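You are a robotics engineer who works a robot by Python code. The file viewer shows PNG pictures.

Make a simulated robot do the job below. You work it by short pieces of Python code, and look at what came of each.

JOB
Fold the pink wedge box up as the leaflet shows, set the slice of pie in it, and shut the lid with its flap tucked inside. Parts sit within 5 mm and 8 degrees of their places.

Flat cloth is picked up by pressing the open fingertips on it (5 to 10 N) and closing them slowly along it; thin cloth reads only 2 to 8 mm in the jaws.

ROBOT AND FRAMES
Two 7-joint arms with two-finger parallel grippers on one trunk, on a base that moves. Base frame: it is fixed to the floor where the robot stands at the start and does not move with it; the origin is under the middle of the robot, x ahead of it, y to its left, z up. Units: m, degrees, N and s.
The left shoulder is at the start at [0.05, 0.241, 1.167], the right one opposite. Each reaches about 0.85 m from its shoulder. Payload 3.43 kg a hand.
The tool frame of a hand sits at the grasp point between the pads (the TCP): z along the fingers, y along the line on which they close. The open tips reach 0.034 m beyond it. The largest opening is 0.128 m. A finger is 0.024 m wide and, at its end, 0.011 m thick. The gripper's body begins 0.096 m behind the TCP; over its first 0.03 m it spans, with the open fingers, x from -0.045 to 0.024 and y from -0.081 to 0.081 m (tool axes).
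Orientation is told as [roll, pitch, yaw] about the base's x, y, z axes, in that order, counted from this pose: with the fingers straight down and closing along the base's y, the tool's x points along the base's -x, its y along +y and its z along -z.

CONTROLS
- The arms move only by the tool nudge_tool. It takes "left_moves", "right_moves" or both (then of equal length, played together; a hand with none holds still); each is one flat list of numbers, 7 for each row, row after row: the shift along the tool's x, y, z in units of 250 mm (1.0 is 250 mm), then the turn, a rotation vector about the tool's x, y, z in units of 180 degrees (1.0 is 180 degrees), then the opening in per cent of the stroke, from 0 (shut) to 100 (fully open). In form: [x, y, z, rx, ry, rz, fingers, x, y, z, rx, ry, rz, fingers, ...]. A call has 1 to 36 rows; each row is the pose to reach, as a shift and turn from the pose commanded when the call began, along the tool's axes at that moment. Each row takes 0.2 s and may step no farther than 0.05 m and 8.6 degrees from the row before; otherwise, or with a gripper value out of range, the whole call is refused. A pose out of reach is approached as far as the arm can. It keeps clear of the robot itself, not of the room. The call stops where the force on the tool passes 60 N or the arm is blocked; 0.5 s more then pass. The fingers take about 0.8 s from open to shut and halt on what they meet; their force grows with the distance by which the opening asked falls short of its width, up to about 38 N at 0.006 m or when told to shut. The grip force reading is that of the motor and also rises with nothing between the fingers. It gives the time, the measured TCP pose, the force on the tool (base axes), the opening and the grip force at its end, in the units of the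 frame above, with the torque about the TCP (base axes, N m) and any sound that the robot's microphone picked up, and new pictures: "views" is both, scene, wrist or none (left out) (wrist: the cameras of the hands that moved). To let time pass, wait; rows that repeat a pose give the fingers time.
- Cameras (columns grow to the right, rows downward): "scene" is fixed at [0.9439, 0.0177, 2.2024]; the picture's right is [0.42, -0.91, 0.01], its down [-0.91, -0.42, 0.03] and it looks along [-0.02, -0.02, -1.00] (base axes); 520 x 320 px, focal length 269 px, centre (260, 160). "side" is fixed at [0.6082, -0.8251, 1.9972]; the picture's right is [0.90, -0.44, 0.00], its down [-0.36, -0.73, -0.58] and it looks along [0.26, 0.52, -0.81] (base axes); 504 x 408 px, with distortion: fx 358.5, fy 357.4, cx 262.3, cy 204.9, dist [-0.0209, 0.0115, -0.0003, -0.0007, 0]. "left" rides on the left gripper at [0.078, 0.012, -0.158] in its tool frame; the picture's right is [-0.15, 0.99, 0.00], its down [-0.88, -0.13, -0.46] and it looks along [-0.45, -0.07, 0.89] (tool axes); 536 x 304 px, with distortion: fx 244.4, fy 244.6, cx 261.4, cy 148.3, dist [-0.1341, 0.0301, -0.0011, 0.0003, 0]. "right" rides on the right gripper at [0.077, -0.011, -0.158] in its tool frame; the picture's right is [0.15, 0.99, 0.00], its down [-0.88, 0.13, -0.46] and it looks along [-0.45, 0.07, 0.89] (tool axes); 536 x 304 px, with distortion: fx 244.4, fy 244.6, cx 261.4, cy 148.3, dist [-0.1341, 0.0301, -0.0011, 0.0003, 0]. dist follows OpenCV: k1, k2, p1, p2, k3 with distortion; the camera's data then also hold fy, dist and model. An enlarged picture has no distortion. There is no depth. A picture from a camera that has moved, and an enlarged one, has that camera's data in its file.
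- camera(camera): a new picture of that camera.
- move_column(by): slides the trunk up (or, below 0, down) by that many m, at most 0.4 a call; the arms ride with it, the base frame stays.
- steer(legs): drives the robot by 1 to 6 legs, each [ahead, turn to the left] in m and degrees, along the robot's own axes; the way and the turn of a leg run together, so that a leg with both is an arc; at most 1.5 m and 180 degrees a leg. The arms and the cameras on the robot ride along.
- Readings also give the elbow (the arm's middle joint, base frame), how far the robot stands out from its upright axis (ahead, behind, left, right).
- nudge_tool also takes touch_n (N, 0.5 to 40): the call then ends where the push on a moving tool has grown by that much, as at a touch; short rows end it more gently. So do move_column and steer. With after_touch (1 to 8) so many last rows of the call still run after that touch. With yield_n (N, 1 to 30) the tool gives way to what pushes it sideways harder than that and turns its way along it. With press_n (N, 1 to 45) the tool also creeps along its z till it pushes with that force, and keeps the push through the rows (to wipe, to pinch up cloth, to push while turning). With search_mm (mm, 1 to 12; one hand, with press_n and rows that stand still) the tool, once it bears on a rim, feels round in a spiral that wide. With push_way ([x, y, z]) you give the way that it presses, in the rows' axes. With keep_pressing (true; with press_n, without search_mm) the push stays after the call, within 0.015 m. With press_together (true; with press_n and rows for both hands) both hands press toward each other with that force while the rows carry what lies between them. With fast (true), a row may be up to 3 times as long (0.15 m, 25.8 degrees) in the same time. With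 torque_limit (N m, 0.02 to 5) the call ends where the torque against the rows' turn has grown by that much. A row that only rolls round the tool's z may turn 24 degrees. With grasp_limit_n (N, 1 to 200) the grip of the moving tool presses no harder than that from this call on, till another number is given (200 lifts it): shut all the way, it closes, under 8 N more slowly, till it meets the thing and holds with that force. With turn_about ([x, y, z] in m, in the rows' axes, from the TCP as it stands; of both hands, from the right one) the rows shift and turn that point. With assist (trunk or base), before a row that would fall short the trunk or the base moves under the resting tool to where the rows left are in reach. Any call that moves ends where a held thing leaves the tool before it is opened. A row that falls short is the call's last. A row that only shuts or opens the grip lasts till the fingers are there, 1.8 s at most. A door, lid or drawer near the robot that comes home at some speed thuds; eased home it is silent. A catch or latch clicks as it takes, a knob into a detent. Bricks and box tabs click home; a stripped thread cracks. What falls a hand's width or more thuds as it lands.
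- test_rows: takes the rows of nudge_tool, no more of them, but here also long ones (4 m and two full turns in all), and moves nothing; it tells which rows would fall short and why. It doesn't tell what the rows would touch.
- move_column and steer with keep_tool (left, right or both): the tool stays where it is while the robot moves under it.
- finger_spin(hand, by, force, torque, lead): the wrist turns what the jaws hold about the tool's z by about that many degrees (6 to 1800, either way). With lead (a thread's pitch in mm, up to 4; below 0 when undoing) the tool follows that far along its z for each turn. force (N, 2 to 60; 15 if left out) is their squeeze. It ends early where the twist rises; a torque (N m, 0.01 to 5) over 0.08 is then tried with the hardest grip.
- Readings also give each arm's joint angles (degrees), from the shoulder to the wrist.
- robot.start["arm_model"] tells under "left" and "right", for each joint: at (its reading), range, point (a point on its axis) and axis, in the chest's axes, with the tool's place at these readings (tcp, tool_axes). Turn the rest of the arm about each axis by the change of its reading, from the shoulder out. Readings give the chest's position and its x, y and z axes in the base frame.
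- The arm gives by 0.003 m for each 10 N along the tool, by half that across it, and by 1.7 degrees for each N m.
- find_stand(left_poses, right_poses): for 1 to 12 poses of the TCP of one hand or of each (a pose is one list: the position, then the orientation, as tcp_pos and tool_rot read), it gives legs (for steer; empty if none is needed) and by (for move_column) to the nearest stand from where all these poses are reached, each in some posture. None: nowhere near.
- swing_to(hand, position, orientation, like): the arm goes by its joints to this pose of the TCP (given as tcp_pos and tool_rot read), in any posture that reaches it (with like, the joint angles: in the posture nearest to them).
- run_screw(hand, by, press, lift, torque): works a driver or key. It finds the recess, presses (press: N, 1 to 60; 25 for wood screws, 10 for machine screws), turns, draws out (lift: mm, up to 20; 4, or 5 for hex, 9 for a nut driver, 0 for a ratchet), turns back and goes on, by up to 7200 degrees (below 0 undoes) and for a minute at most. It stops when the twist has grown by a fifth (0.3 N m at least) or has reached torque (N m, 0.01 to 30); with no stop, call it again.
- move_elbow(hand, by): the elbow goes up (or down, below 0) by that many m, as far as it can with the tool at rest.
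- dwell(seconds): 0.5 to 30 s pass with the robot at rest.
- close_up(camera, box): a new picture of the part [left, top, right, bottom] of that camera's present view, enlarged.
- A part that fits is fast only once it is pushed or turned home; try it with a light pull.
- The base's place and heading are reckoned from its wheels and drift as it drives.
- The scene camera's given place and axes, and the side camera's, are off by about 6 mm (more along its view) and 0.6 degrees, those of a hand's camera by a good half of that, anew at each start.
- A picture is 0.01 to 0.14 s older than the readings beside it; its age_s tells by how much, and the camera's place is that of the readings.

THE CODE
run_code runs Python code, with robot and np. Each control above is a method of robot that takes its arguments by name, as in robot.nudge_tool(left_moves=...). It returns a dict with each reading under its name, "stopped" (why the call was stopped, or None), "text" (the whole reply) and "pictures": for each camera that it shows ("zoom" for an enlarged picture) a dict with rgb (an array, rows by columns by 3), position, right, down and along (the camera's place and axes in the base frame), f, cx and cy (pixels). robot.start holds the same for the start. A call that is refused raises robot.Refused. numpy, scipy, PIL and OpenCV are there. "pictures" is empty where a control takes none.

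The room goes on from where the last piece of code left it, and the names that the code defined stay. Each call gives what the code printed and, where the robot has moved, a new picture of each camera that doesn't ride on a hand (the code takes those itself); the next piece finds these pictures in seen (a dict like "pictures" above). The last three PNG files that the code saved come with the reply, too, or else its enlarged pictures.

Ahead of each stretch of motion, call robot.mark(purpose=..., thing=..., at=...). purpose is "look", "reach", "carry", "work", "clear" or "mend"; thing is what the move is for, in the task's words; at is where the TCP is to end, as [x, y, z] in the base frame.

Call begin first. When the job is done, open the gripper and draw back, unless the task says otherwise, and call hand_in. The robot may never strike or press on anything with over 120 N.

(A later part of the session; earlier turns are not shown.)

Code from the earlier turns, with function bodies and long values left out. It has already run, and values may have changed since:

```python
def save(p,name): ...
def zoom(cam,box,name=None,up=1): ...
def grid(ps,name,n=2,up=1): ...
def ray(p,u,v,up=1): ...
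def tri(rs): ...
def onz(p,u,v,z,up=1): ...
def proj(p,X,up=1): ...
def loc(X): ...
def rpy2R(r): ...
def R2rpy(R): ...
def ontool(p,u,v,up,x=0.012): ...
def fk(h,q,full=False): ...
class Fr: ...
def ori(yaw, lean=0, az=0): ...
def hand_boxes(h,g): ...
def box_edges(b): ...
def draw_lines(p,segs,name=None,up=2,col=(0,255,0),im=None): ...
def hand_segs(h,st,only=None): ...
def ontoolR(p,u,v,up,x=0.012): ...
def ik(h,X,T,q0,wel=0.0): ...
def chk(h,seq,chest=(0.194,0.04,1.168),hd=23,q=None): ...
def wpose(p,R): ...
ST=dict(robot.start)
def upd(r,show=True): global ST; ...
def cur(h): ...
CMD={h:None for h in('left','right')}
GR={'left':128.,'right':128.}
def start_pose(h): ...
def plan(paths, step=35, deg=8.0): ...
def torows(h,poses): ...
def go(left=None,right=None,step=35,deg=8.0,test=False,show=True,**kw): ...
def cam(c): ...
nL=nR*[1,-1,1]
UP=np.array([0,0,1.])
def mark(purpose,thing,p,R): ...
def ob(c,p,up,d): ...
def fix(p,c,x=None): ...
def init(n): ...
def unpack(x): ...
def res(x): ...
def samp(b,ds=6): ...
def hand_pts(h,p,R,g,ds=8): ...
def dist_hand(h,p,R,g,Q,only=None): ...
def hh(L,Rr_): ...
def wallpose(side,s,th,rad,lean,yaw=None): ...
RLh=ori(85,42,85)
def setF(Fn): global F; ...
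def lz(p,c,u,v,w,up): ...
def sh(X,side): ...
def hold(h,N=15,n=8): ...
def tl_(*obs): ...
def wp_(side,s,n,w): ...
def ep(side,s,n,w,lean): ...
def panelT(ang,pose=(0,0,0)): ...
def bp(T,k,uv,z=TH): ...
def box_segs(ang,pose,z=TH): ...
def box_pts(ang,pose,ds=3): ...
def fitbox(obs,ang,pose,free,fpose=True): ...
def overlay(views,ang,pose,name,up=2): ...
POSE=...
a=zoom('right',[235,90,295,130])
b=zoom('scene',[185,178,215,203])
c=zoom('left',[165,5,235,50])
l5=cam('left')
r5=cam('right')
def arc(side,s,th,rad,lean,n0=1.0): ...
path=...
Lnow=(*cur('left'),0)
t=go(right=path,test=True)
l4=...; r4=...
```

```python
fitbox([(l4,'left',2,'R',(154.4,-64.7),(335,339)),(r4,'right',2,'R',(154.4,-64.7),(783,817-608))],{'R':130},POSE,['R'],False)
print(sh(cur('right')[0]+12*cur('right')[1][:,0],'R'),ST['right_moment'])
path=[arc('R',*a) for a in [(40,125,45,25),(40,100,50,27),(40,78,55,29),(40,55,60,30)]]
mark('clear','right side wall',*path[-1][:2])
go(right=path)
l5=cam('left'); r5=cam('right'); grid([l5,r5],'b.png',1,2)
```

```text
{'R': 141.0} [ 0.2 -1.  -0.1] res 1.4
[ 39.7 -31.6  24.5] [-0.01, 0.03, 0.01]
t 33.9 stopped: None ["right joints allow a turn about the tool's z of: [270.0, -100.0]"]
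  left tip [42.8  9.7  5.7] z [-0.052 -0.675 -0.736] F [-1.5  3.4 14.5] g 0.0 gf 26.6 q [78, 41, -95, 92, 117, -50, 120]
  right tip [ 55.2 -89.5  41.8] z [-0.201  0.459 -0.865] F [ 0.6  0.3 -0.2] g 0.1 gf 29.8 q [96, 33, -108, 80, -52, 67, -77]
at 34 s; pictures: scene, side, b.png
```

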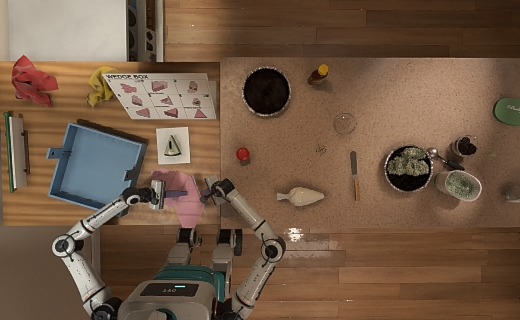

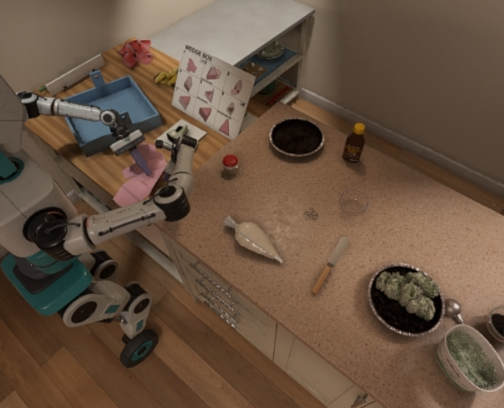

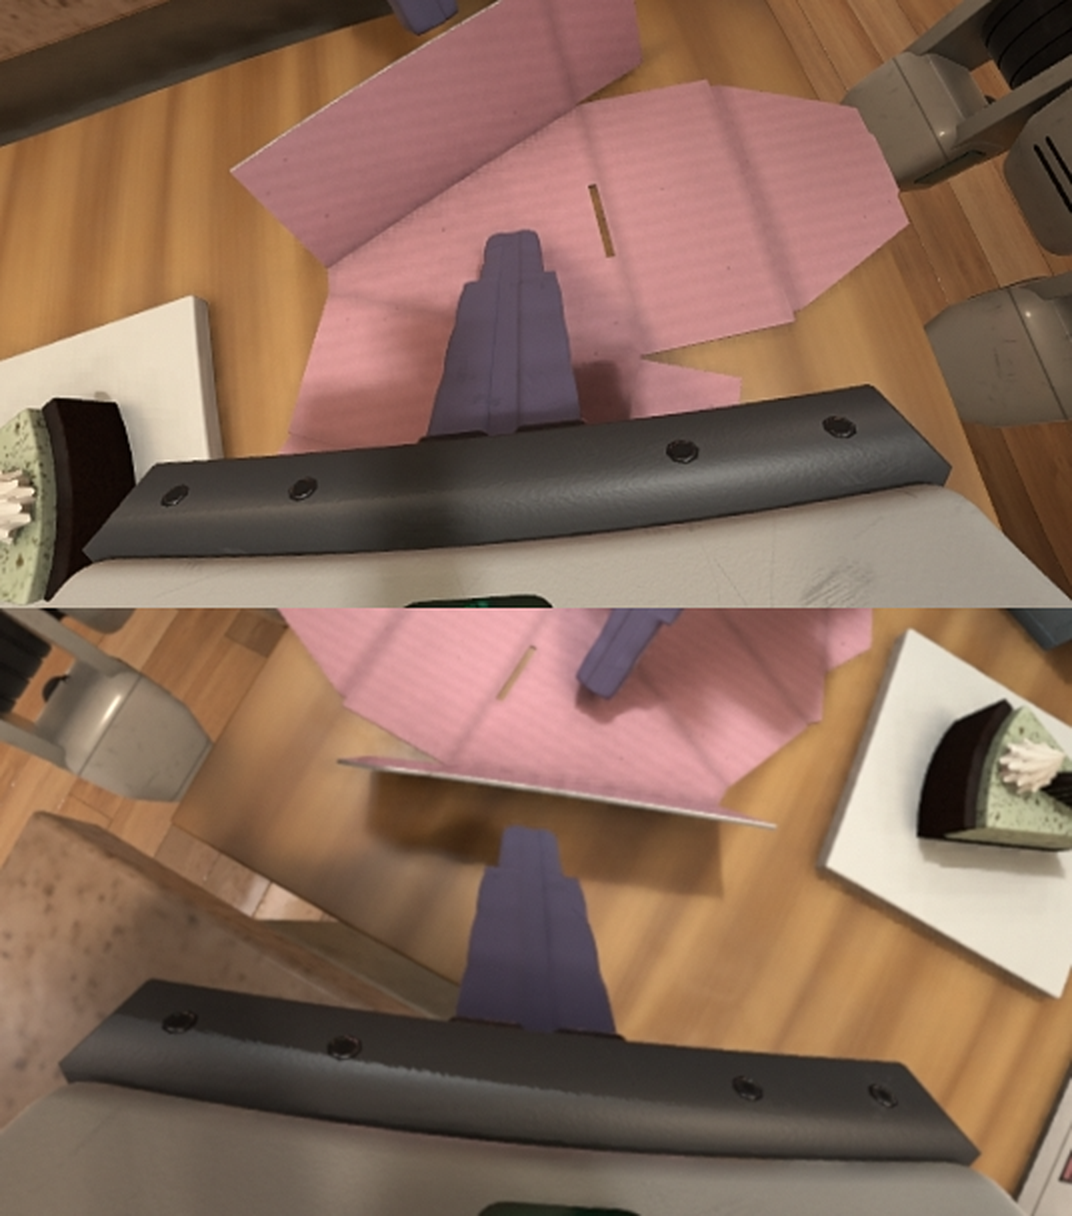

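```python
ANG,_=fitbox([(l5,'left',2,'R',(154.4,-64.7),(232,172)),(r5,'right',2,'R',(154.4,-64.7),(775,824-608))],{'R':70},POSE,['R'],False)
def clear(h,pose_,ang,pose=None,skip=('base',),bpts=None):
    B=bpts or box_pts(ang,POSE if pose is None else pose)
    return sorted([(*dist_hand(h,np.array(pose_[0],float),pose_[1],pose_[2],Q),k) for k,Q in B.items() if k not in skip])[:3]
for az,lean in [(215,45),(215,52),(205,45),(225,50)]:
    RRh=ori(az-360,lean,az); pRh=np.array([14,-12,0])+12*RRh[:,0]
    print(az,lean)
    for th in (90,115,128,138):
        Lp=arc('L',-4,th,45,25,n0=-1)
        print('  ',th,clear('right',(pRh,RRh,0),{**ANG,'L':th},skip=('base','B')),hh(Lp,(pRh,RRh,0)),clear('left',Lp,{**ANG,'L':th},skip=('base','L','eL'))[:1])
    print('  start',hh(ep('L',-5,62,0,-1),(pRh,RRh,0)))
    chk('right',[('hold',pRh,RRh)],chest=np.array(ST['chest position']),q=[90,25,-105,110,-130,80,60])
```

```text
{'R': 68.5} [ 0.2 -1.  -0.1] res 1.1
215 45
   90 [(28.7, 'finp', 'R'), (29.2, 'finp', 'eR'), (41.9, 'tipm', 'L')] (61.2, 'tipm', 'tipm') [(9.1, 'tipm', 'lid')]
   115 [(28.7, 'finp', 'R'), (29.2, 'finp', 'eR'), (31.2, 'tipm', 'L')] (45.8, 'tipm', 'tipm') [(14.6, 'tipm', 'lid')]
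   128 [(22.3, 'finm', 'lid'), (23.1, 'tipm', 'L'), (28.7, 'finp', 'R')] (38.7, 'tipm', 'tipm') [(16.5, 'tipm', 'lid')]
   138 [(7.7, 'finm', 'lid'), (13.2, 'tipm', 'L'), (21.5, 'body', 'flap')] (34.7, 'tipm', 'tipm') [(17.5, 'tipm', 'lid')]
  start (49.7, 'cam', 'cam')
right hold [  76.   34. -102.  127. -156.   64.   75.] err 0.0 elbow [-119. -413.  250.] wrist [-135. -117.  199.]
215 52
   90 [(26.5, 'finp', 'R'), (26.6, 'finp', 'eR'), (43.8, 'tipm', 'L')] (61.5, 'tipm', 'tipm') [(9.1, 'tipm', 'lid')]
   115 [(26.5, 'finp', 'R'), (26.6, 'finp', 'eR'), (32.0, 'tipm', 'L')] (46.4, 'tipm', 'tipm') [(14.6, 'tipm', 'lid')]
   128 [(23.4, 'tipm', 'L'), (26.5, 'finp', 'R'), (26.5, 'tipm', 'lid')] (39.1, 'tipm', 'tipm') [(16.5, 'tipm', 'lid')]
   138 [(13.3, 'finm', 'lid'), (15.7, 'tipm', 'L'), (26.5, 'finp', 'R')] (34.8, 'tipm', 'tipm') [(17.5, 'tipm', 'lid')]
  start (71.5, 'cam', 'cam')
right hold [  56.   38.  -85.  129. -162.   65.   61.] err 17.3 elbow [-164. -432.  179.] wrist [-140. -132.  190.]
205 45
   90 [(31.0, 'tipp', 'R'), (33.4, 'finp', 'eR'), (42.2, 'tipm', 'L')] (62.1, 'tipm', 'tipm') [(9.1, 'tipm', 'lid')]
   115 [(31.0, 'tipp', 'R'), (31.5, 'tipm', 'L'), (33.4, 'finp', 'eR')] (45.8, 'finm', 'tipm') [(14.6, 'tipm', 'lid')]
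   128 [(19.1, 'finm', 'lid'), (22.8, 'tipm', 'L'), (30.6, 'finm', 'eL')] (39.0, 'tipm', 'tipm') [(16.5, 'tipm', 'lid')]
   138 [(4.8, 'finm', 'lid'), (12.0, 'tipm', 'L'), (25.2, 'finm', 'eL')] (35.0, 'tipm', 'tipm') [(17.5, 'tipm', 'lid')]
  start (40.4, 'cam', 'cam')
right hold [  75.   28. -102.  127. -158.   76.   86.] err 0.0 elbow [-105. -383.  243.] wrist [-151.  -89.  199.]
225 50
   90 [(20.9, 'finp', 'eR'), (22.3, 'finp', 'R'), (43.6, 'tipm', 'L')] (60.0, 'tipm', 'tipm') [(9.1, 'tipm', 'lid')]
   115 [(20.9, 'finp', 'eR'), (22.3, 'finp', 'R'), (32.1, 'tipm', 'L')] (45.4, 'tipm', 'tipm') [(14.6, 'tipm', 'lid')]
   128 [(20.9, 'finp', 'eR'), (22.3, 'finp', 'R'), (23.6, 'tipm', 'L')] (38.2, 'tipm', 'tipm') [(16.5, 'tipm', 'lid')]
   138 [(14.6, 'finm', 'lid'), (16.1, 'tipm', 'L'), (20.9, 'finp', 'eR')] (33.8, 'tipm', 'tipm') [(17.5, 'tipm', 'lid')]
  start (75.3, 'cam', 'cam')
right hold [  73.   41. -103.  128. -160.   50.   66.] err 0.0 elbow [-144. -446.  245.] wrist [-127. -153.  183.]
at 34 s; pictures: none, as the robot has not moved
```

```python
def check(paths,ang,step=35,deg=8.0,pose=None,skip=()):
    pl_=plan(paths,step,deg); B=box_pts(ang,POSE if pose is None else pose); n=len(next(iter(pl_.values())))
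    for i in range(n):
        Ps={h:(pl_[h][i] if h in pl_ else (*cur(h),GR[h])) for h in('left','right')}
        print(i,*[(h,clear(h,Ps[h],ang,skip=skip,bpts=B)[0]) for h in pl_],hh(Ps['left'],Ps['right']))
RRh=ori(222-360,44,222); pRh=np.array([14,-13,0])+12*RRh[:,0]
Rp=[(wp_('R',38,44,72),ori(-72,30,-72),0),((32,-40,82),ori(-105,35,-105),0),(pRh+[-3,-6,45],ori(-128,41,-128),0),(pRh+UP*7,RRh,0)]
pL,RL,_=ep('L',-5,66,14,-1)
Lp=[((42,25,25),ori(84,40,84),0),((35,80,35),ori(76,22,76),0),(pL+UP*14-nL*15,ori(70,7,70),0),(pL,RL,0)]
check({'left':Lp,'right':Rp},ANG)
t=go(Lp,Rp,test=True)
```

```text
0 ('left', (16.4, 'tipm', 'base')) ('right', (20.7, 'tipm', 'R')) (100.4, 'tipp', 'tipm')
1 ('left', (18.9, 'tipp', 'L')) ('right', (16.6, 'tipm', 'R')) (102.3, 'tipp', 'tipm')
2 ('left', (21.6, 'tipp', 'L')) ('right', (11.9, 'tipm', 'R')) (104.3, 'tipp', 'tipm')
3 ('left', (24.2, 'tipp', 'L')) ('right', (12.3, 'tipp', 'R')) (106.2, 'tipp', 'tipm')
4 ('left', (26.9, 'tipp', 'L')) ('right', (16.0, 'tipp', 'R')) (107.4, 'tipm', 'tipm')
5 ('left', (29.6, 'tipp', 'L')) ('right', (23.7, 'tipp', 'R')) (107.7, 'tipm', 'tipm')
6 ('left', (28.3, 'tipp', 'L')) ('right', (27.3, 'tipp', 'R')) (104.1, 'cam', 'cam')
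7 ('left', (27.1, 'tipm', 'lid')) ('right', (32.5, 'tipp', 'R')) (91.3, 'cam', 'cam')
8 ('left', (27.3, 'tipm', 'L')) ('right', (35.1, 'finp', 'R')) (78.1, 'cam', 'cam')
9 ('left', (20.8, 'tipm', 'L')) ('right', (25.3, 'tipp', 'base')) (67.3, 'cam', 'cam')
10 ('left', (13.9, 'tipm', 'L')) ('right', (6.1, 'tipp', 'base')) (57.3, 'cam', 'cam')
11 rows: every row is in reach
at 34 s; pictures: scene, side
```

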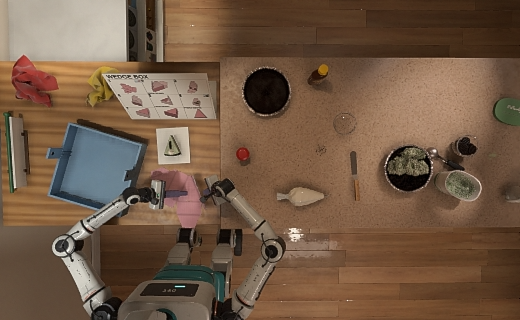

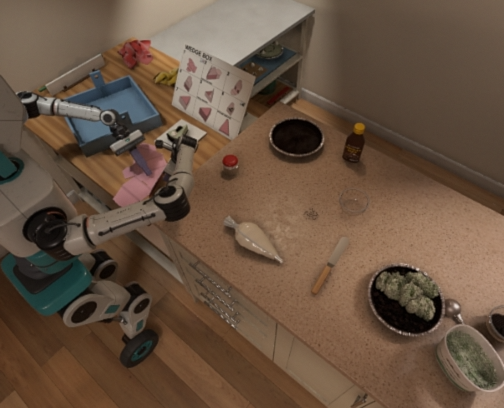

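```python
CMD['left']=(np.array([42,12,1.]),RLh)
def hold(h,N=15,n=6):
    p,R=start_pose(h)
    r=go(**{h:[(p,R,None)]*n},press_n=N,push_way=[float(x) for x in R.T@(-UP)],keep_pressing=True)
    CMD[h]=(np.array([p[0],p[1],cur(h)[0][2]-0.33*N]),R); return r
Lp[0]=((42,13,28),ori(84,40,84),0)
mark('reach','edge of the left side wall',pL,RL)
go(Lp,Rp)
print(cur('left')[0]-CMD['left'][0],cur('right')[0]-CMD['right'][0])
mark('work','hold the floor of the box down',pRh,RRh)
hold('right',22)
l6=cam('left'); r6=cam('right'); overlay([(l6,'left'),(r6,'right')],ANG,POSE,'a.png'); b=zoom('left',[205,85,305,145],'b.png',2)
print(sh(cur('left')[0],'L'),sh(CMD['left'][0],'L'))
```

```text
t 37.1 stopped: None ["left joints allow a turn about the tool's z of: [300.0, -40.0]", "right joints allow a turn about the tool's z of: [170.0, -290.0]"]
  left tip [ 25.9 134.1  11.7] z [ 0.004  0.01  -1.   ] F [-0.4 -0.1  0.4] g 0.0 gf 26.6 q [99, 35, -109, 102, 94, -76, 132]
  right tip [23.  -6.8 13.5] z [ 0.507  0.464 -0.727] F [-0.1  0.5  0.4] g 0.1 gf 29.9 q [92, 33, -116, 126, -151, 50, 79]
[ 0.1614 -1.6878 -2.5076] [ 2.6312  0.4558 -1.8391]
t 38.5 stopped: None ["right joints allow a turn about the tool's z of: [170.0, -280.0]"]
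  left tip [ 24.5 134.8  13.5] z [ 0.006  0.011 -1.   ] F [-1.  -0.3  0.1] g 0.0 gf 26.6 q [99, 35, -109, 102, 94, -76, 132]
  right tip [22.2 -6.6  6.7] z [ 0.523  0.471 -0.711] F [-2.9 -5.7 22.6] g 0.1 gf 29.7 q [89, 33, -116, 126, -154, 50, 79]
[-5.8 76.6 13.5] [-5.  78.  14.2]
at 38 s; pictures: scene, side, a.png, b.png
```

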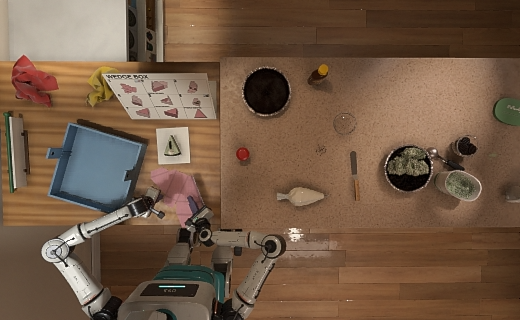

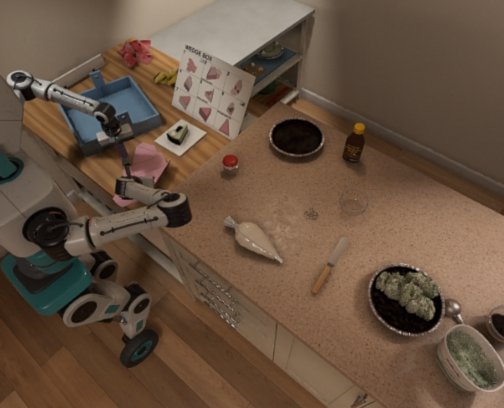

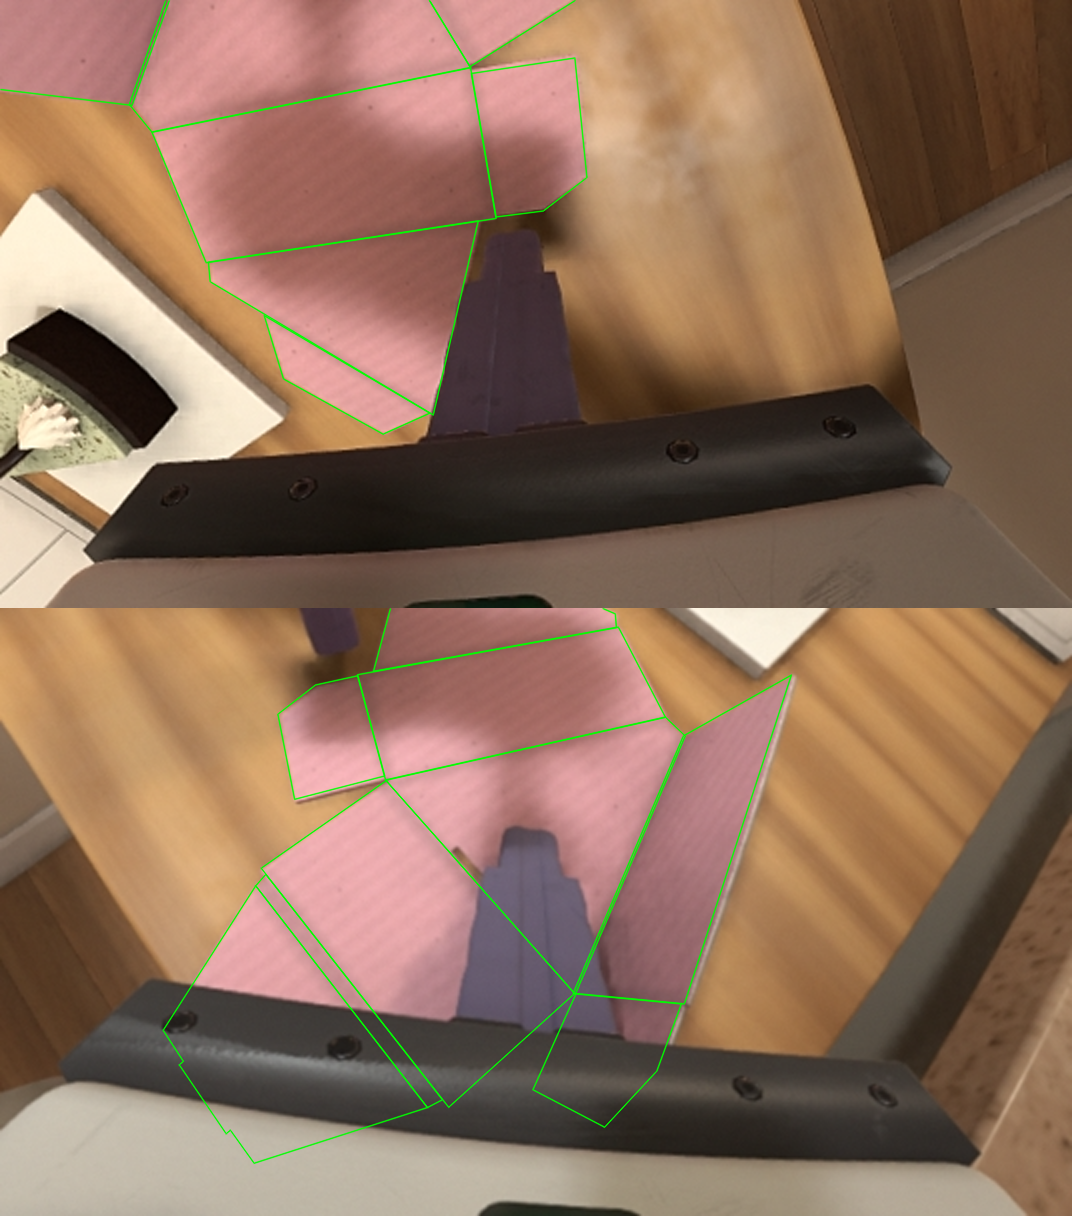

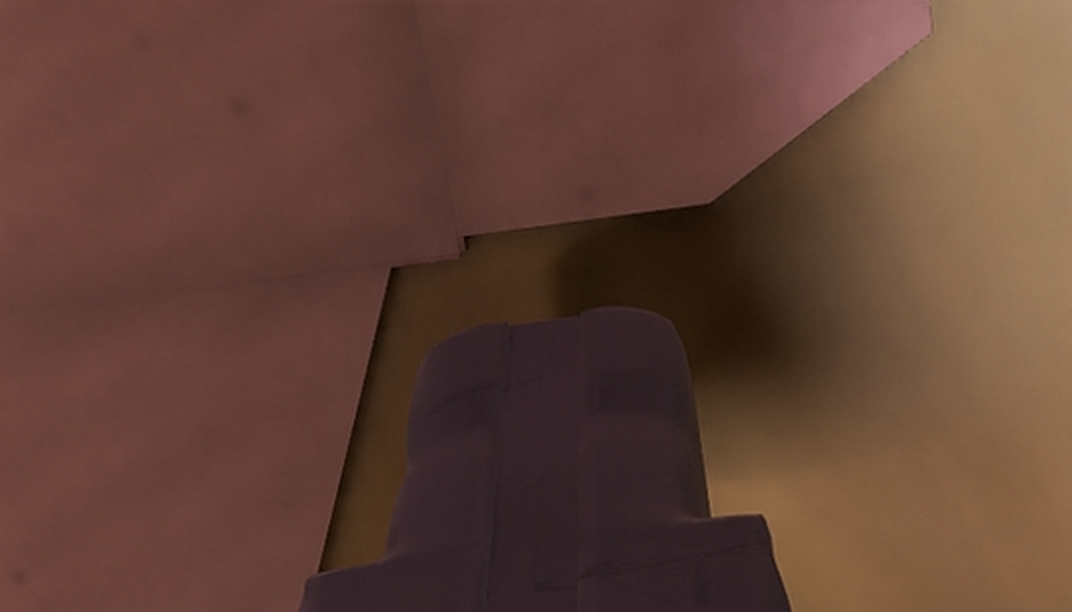

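```python
for uv in [(392,268),(463,258),(470,236),(710,204)]: print(sh(lz(b,'left',*uv,1.8,2),'L'))
print('finger',sh(lz(b,'left',545,319,13.5+2.5,2),'L'))
mark('reach','edge of the left side wall',wp_('L',-5,77,-2.6),RL)
go(left=[(wp_('L',-4.5,78.5,3),RL,0),(wp_('L',-4.5,78,-2.3),RL,0,3)])
print(sh(cur('left')[0],'L'),sh(CMD['left'][0],'L'))
b=zoom('left',[205,85,305,145]); c=zoom('right',[130,5,210,55]); grid([b,c],'b.png',1,2)
```

```text
[ 7.2 62.3  1.8]
[ 1.  62.3  1.8]
[ 0.  60.5  1.8]
[-20.8  60.6   1.8]
finger [-6.2 63.8 16. ]
t 39.9 stopped: None ["left joints allow a turn about the tool's z of: [300.0, -40.0]"]
  left tip [ 25.1 134.8  -3.6] z [ 0.004  0.01  -1.   ] F [-3.2  2.1  5.5] g 0.0 gf 26.7 q [97, 35, -110, 101, 92, -74, 132]
  right tip [22.3 -6.5  6.7] z [ 0.523  0.471 -0.711] F [-2.5 -5.7 20.7] g 0.1 gf 29.7 q [89, 33, -116, 126, -154, 50, 79]
[-5.3 76.8 -3.6] [-4.5 78.  -2.3]
at 40 s; pictures: scene, side, b.png
```

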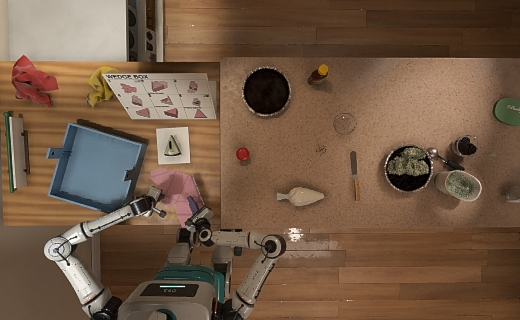

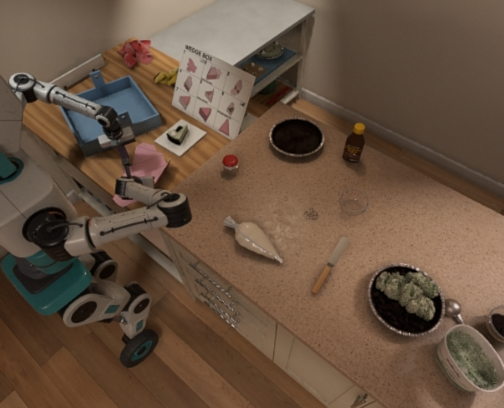

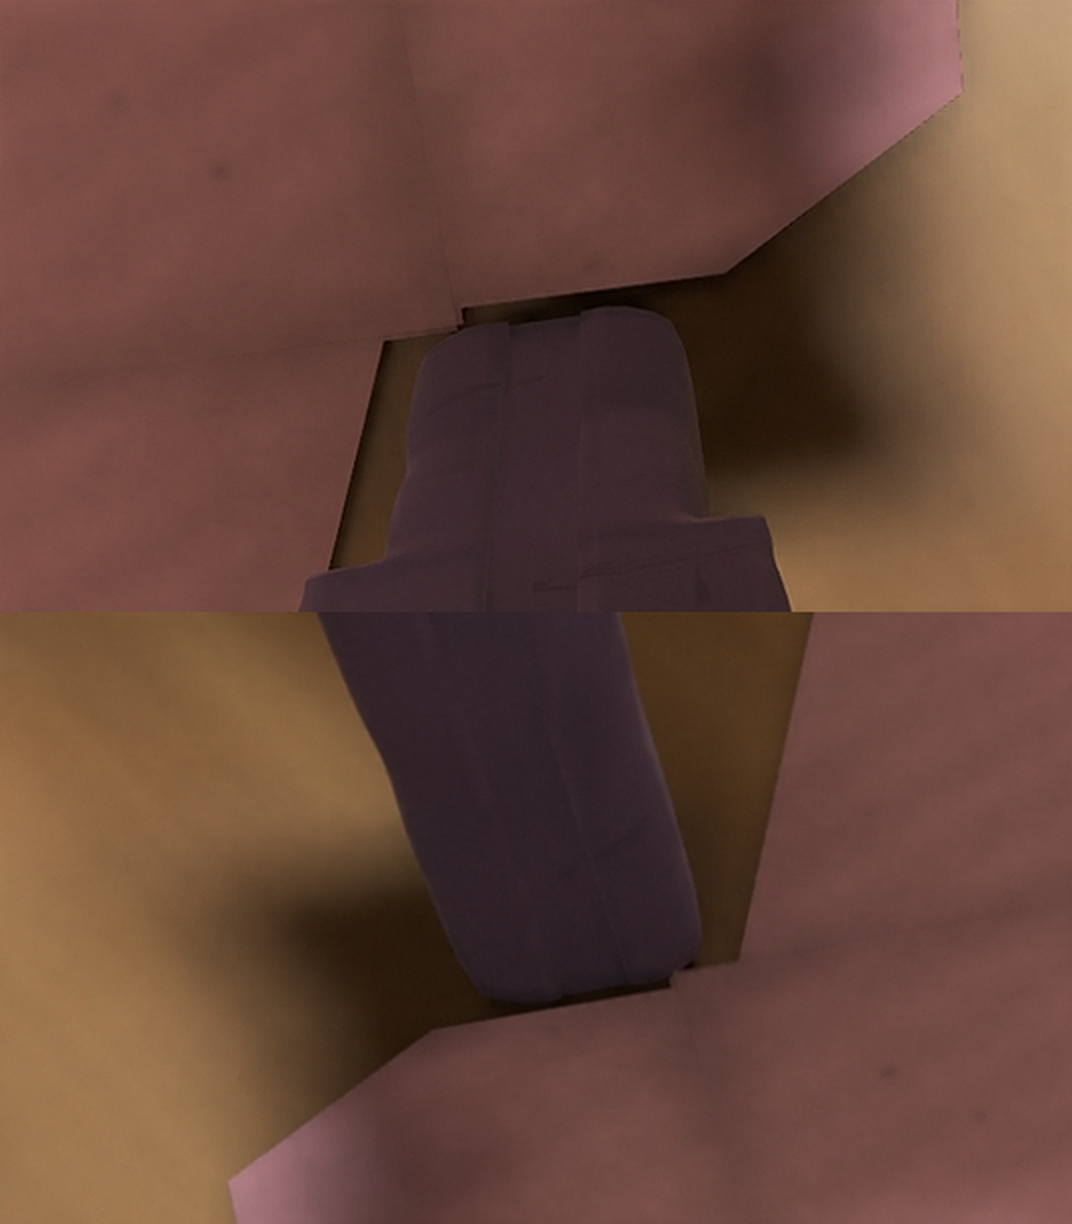

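```python
mark('work','fold the left side wall up',wp_('L',-3.5,72,6),RL)
go(left=[(wp_('L',-3.5,75,-2.3),RL,0),(wp_('L',-3.5,72,-2.3),RL,0),(wp_('L',-3.5,71.6,-1),RL,0),(wp_('L',-3.5,71.2,8),RL,0,3)])
print(sh(cur('left')[0],'L'),sh(CMD['left'][0],'L'))
b=zoom('left',[205,85,305,145]); c=zoom('right',[130,5,210,55]); grid([b,c],'b.png',1,2)
```

```text
t 41.6 stopped: None ["left joints allow a turn about the tool's z of: [300.0, -40.0]"]
  left tip [ 24.6 132.2   3.9] z [ 0.007  0.026 -1.   ] F [0.8 5.7 0.5] g 0.0 gf 26.9 q [98, 34, -109, 102, 93, -76, 134]
  right tip [22.2 -6.4  6.6] z [ 0.518  0.473 -0.713] F [-3.  -6.6 21.2] g 0.1 gf 29.5 q [89, 33, -116, 126, -154, 50, 79]
[-4.7 74.2  3.9] [-3.5 71.2  8. ]
at 42 s; pictures: scene, side, b.png
```

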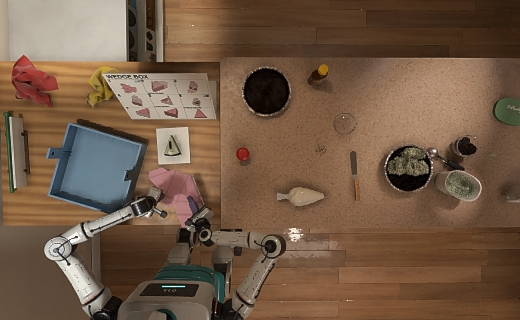

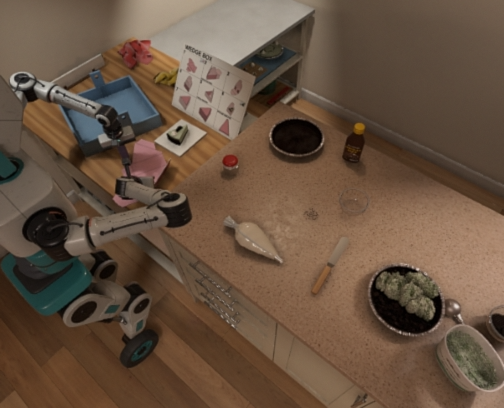

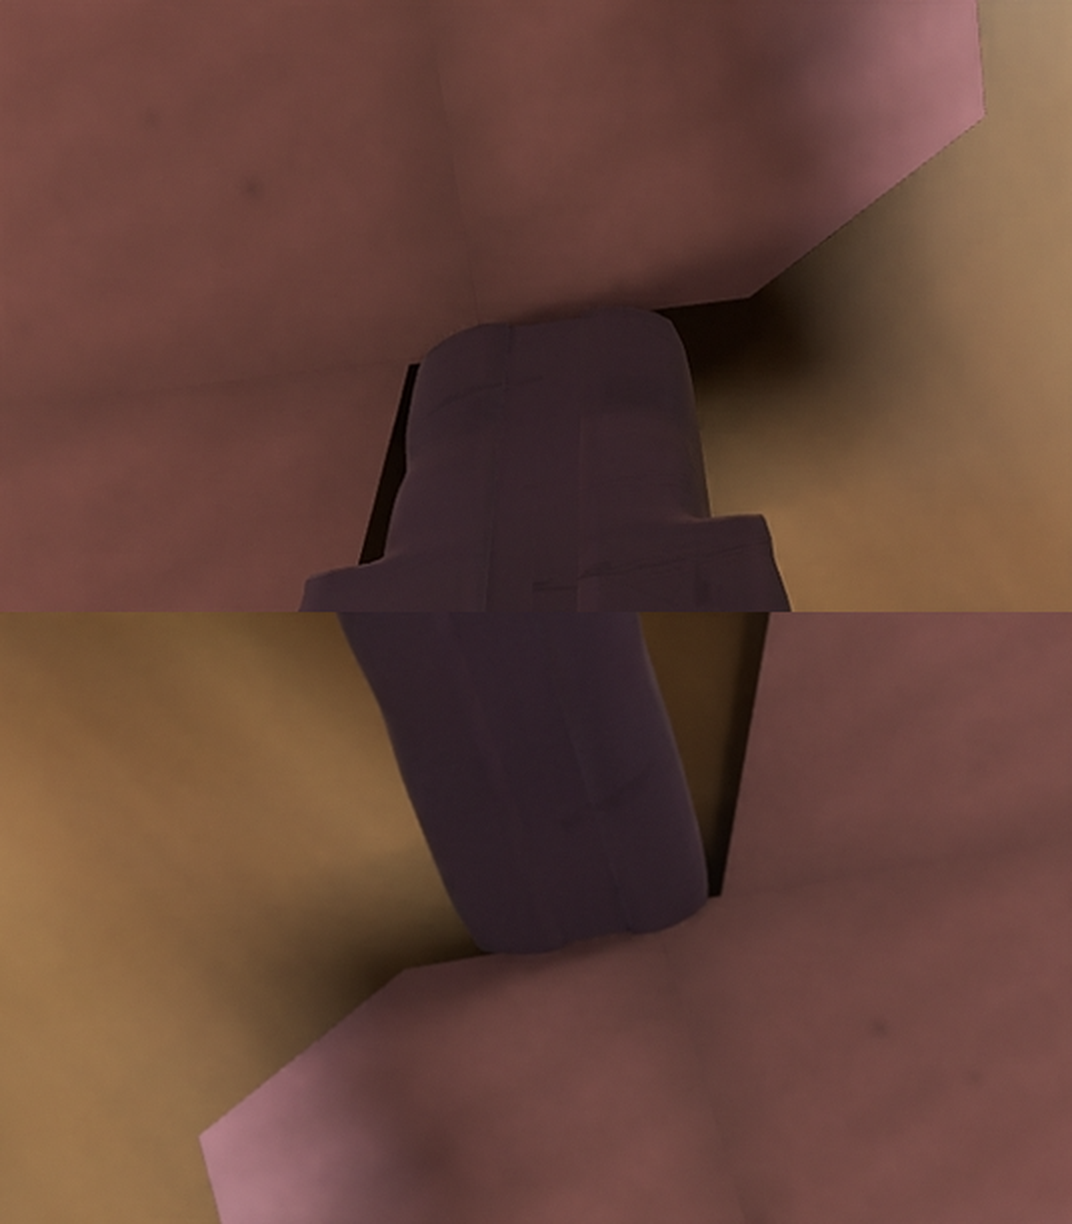

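```python
path=[ep('L',-3.7,*a) for a in [(57.5,11,-1),(56.6,16.5,0),(55,21.5,2),(53,26.5,5),(51,30,9),(48,34,14),(44,38,19),(39,42,24),(32,45,30)]]
go(left=path)
print(sh(cur('left')[0],'L'),sh(CMD['left'][0],'L'))
l6=cam('left'); r6=cam('right'); overlay([(l6,'left'),(r6,'right')],{**ANG,'L':56},POSE,'a.png')
```

```text
t 43.9 stopped: None ["left joints allow a turn about the tool's z of: [280.0, -90.0]"]
  left tip [ 14.6 105.9  40.4] z [-0.193 -0.463 -0.865] F [-0.4 11.1 11.1] g 0.0 gf 27.0 q [89, 46, -97, 93, 118, -71, 107]
  right tip [22.3 -6.4  6.7] z [ 0.522  0.471 -0.711] F [-1.2 -5.9 21.1] g 0.1 gf 29.5 q [89, 33, -116, 126, -154, 50, 79]
[-3.7 46.1 40.4] [-3.7 42.4 39. ]
at 44 s; pictures: scene, side, a.png
```

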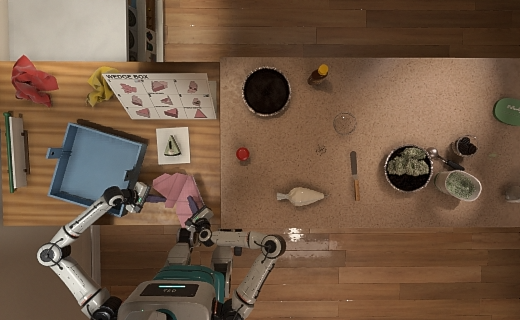

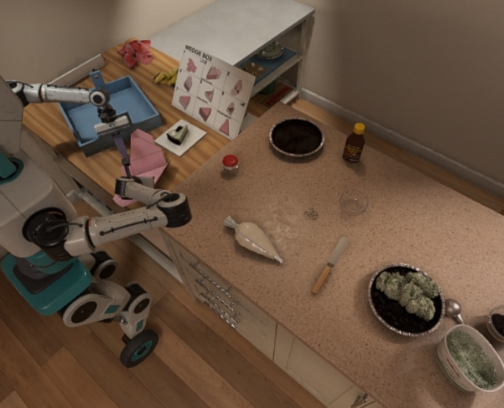

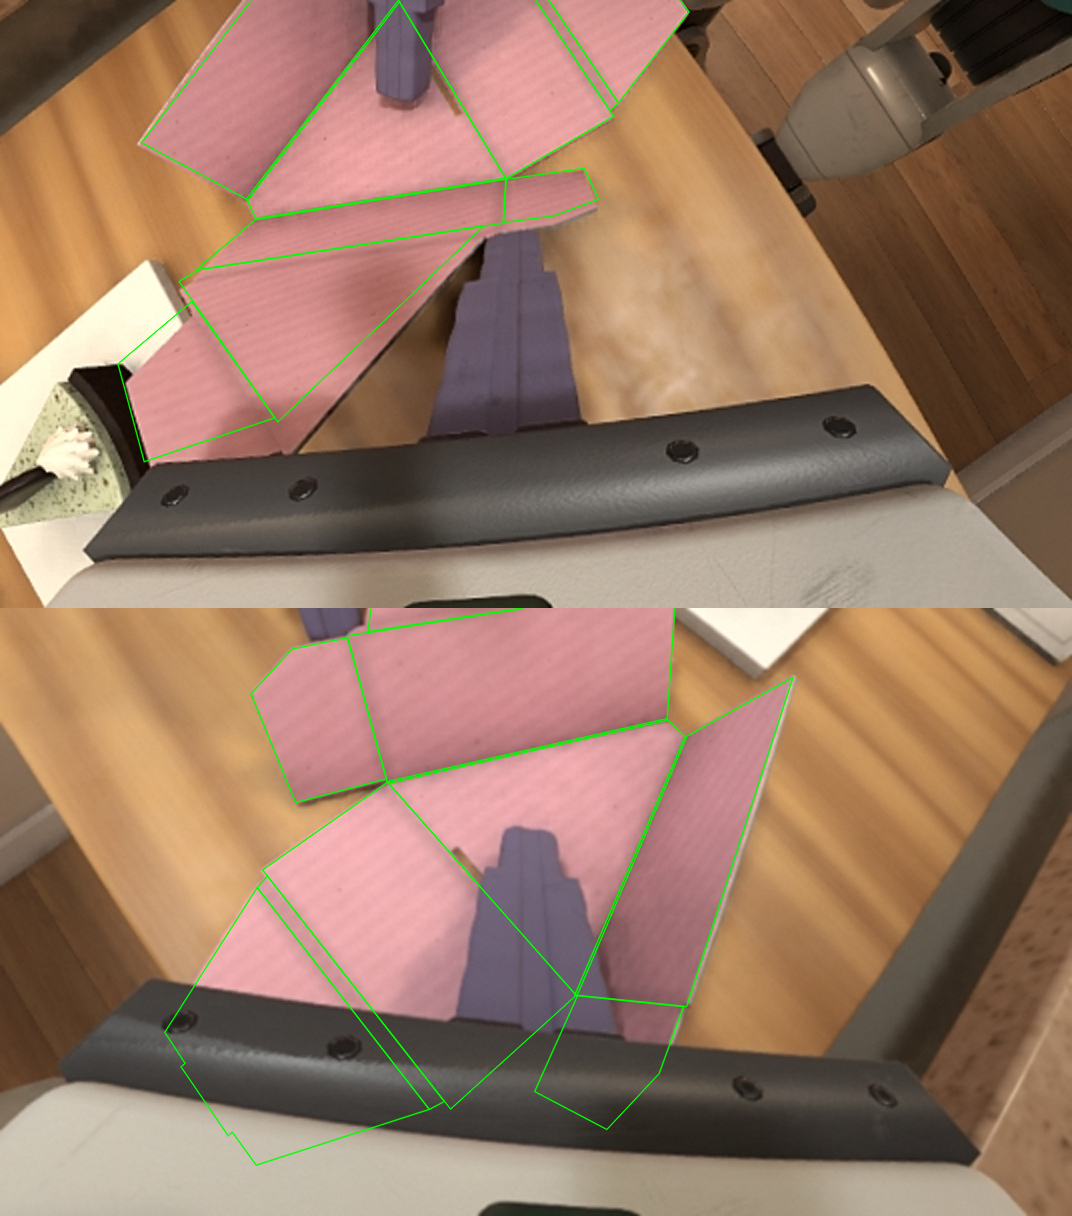

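```python
def arc0(side,s,th,rad,lean,n0=1,w0=0):
    a=np.radians(th); return ep(side,s,n0+rad*np.cos(a),w0+rad*np.sin(a),lean)
path=[arc0('L',-3.7,*a) for a in [(62,56,32),(70,56.7,34),(78,56.7,35),(86,56.7,36),(94,56.5,37),(102,56,38),(110,55.5,38)]]
go(left=path)
print(sh(cur('left')[0],'L'),sh(CMD['left'][0],'L'))
l6=cam('left'); r6=cam('right'); overlay([(l6,'left'),(r6,'right')],{**ANG,'L':110},POSE,'a.png')
```

```text
t 45.7 stopped: None ["left joints allow a turn about the tool's z of: [280.0, -90.0]"]
  left tip [-7.5 52.6 41.7] z [-0.241 -0.567 -0.788] F [ 0.9 -0.1 -0.6] g 0.0 gf 26.8 q [86, 44, -97, 95, 123, -66, 107]
  right tip [22.4 -6.5  6.6] z [ 0.52   0.47  -0.713] F [-3.3 -6.1 22.2] g 0.1 gf 29.3 q [90, 33, -116, 126, -154, 50, 79]
[ -3.2 -11.6  41.7] [-3.7 -8.5 44.8]
at 46 s; pictures: scene, side, a.png
```

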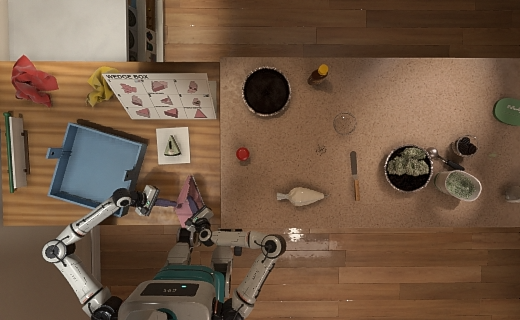

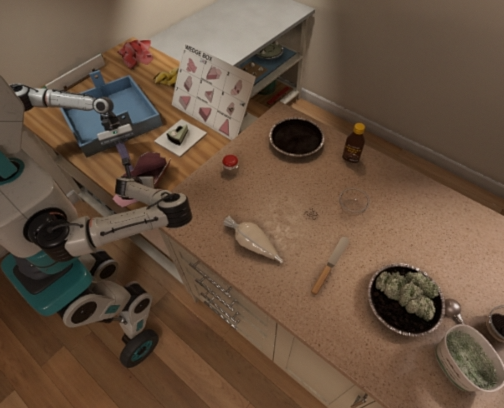

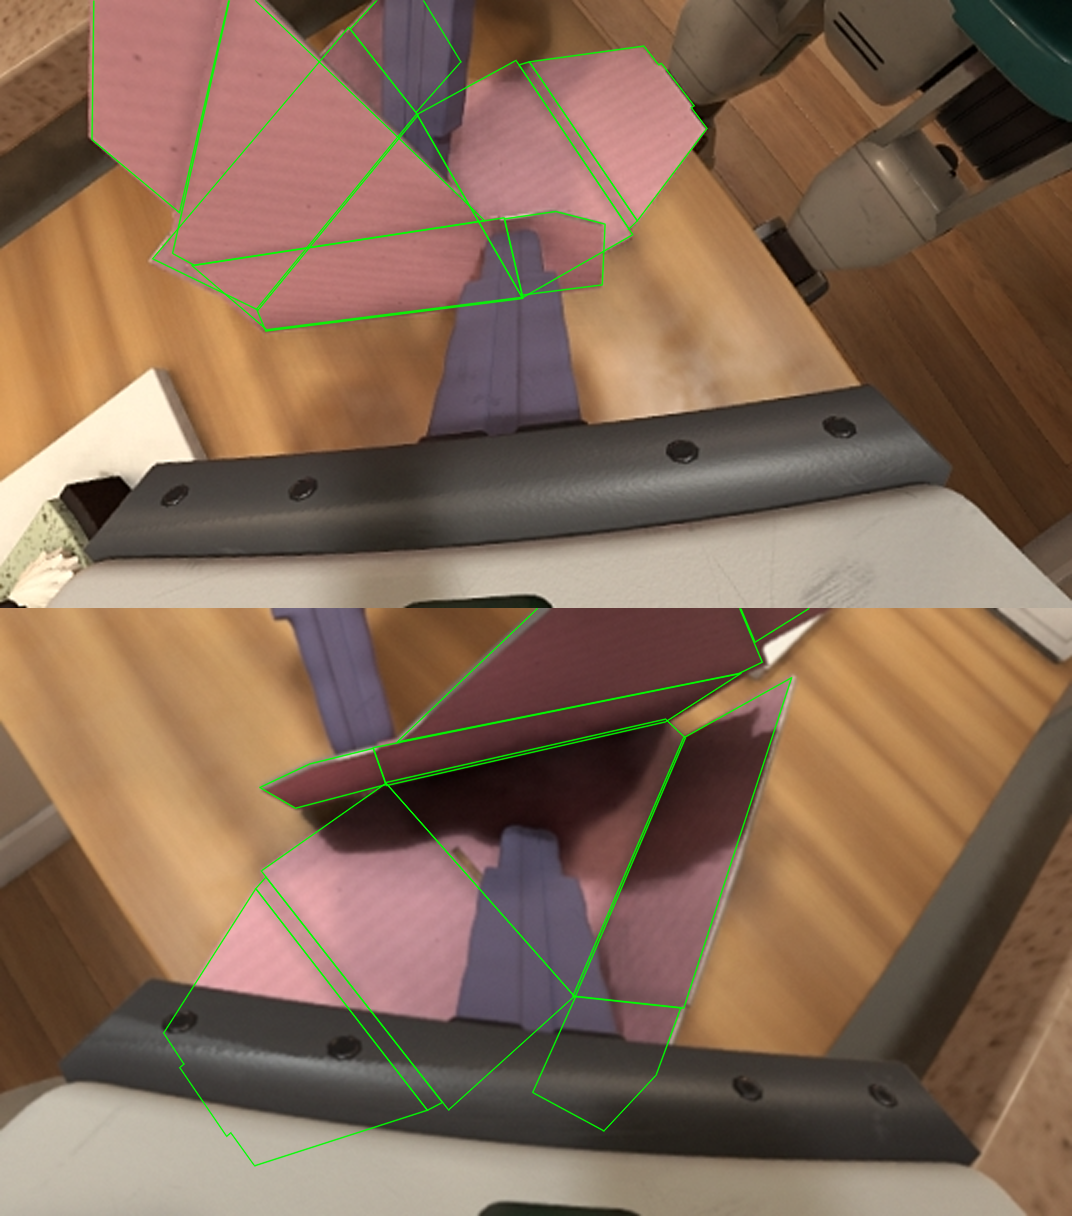

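```python
path=[arc0('L',*a,n0=3,w0=2) for a in [(0,118,53,36),(3,125,51,34),(5,131,50,32),(5,136,50,30)]]
mark('work','crease the left side wall',*path[-1][:2])
go(left=path,touch_n=5)
l6=cam('left'); r6=cam('right'); overlay([(l6,'left'),(r6,'right')],{**ANG,'L':135},POSE,'a.png')
print(sh(cur('left')[0]+12*cur('left')[1][:,0],'L'))
path=[arc0('L',*a,n0=3,w0=2) for a in [(4,120,51,32),(2,98,52,35),(-4,76,52,38),(-14,50,52,40)]]
mark('clear','left side wall',*path[-1][:2])
go(left=path)
l7=cam('left'); r7=cam('right'); overlay([(l7,'left'),(r7,'right')],{**ANG,'L':62},POSE,'b.png')
```

```text
t 47.1 stopped: None ["left joints allow a turn about the tool's z of: [290.0, -80.0]"]
  left tip [-5.  37.7 28.6] z [-0.196 -0.465 -0.863] F [0.9 0.3 0.5] g 0.0 gf 27.0 q [89, 39, -100, 96, 116, -64, 116]
  right tip [22.4 -6.3  6.7] z [ 0.521  0.473 -0.711] F [-3.9 -5.5 22.6] g 0.1 gf 29.4 q [89, 33, -116, 126, -154, 50, 79]
[  4.8 -34.7  34.7]
t 48.5 stopped: None ["left joints allow a turn about the tool's z of: [270.0, -80.0]"]
  left tip [  5.1 108.5  31.2] z [-0.25  -0.595 -0.764] F [-0.6  0.7 -1.1] g 0.0 gf 26.6 q [83, 49, -95, 89, 126, -70, 96]
  right tip [22.5 -6.3  6.8] z [ 0.526  0.471 -0.708] F [-3.7 -5.3 22.4] g 0.1 gf 29.3 q [89, 33, -116, 126, -155, 51, 79]
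at 48 s; pictures: scene, side, a.png, b.png
```

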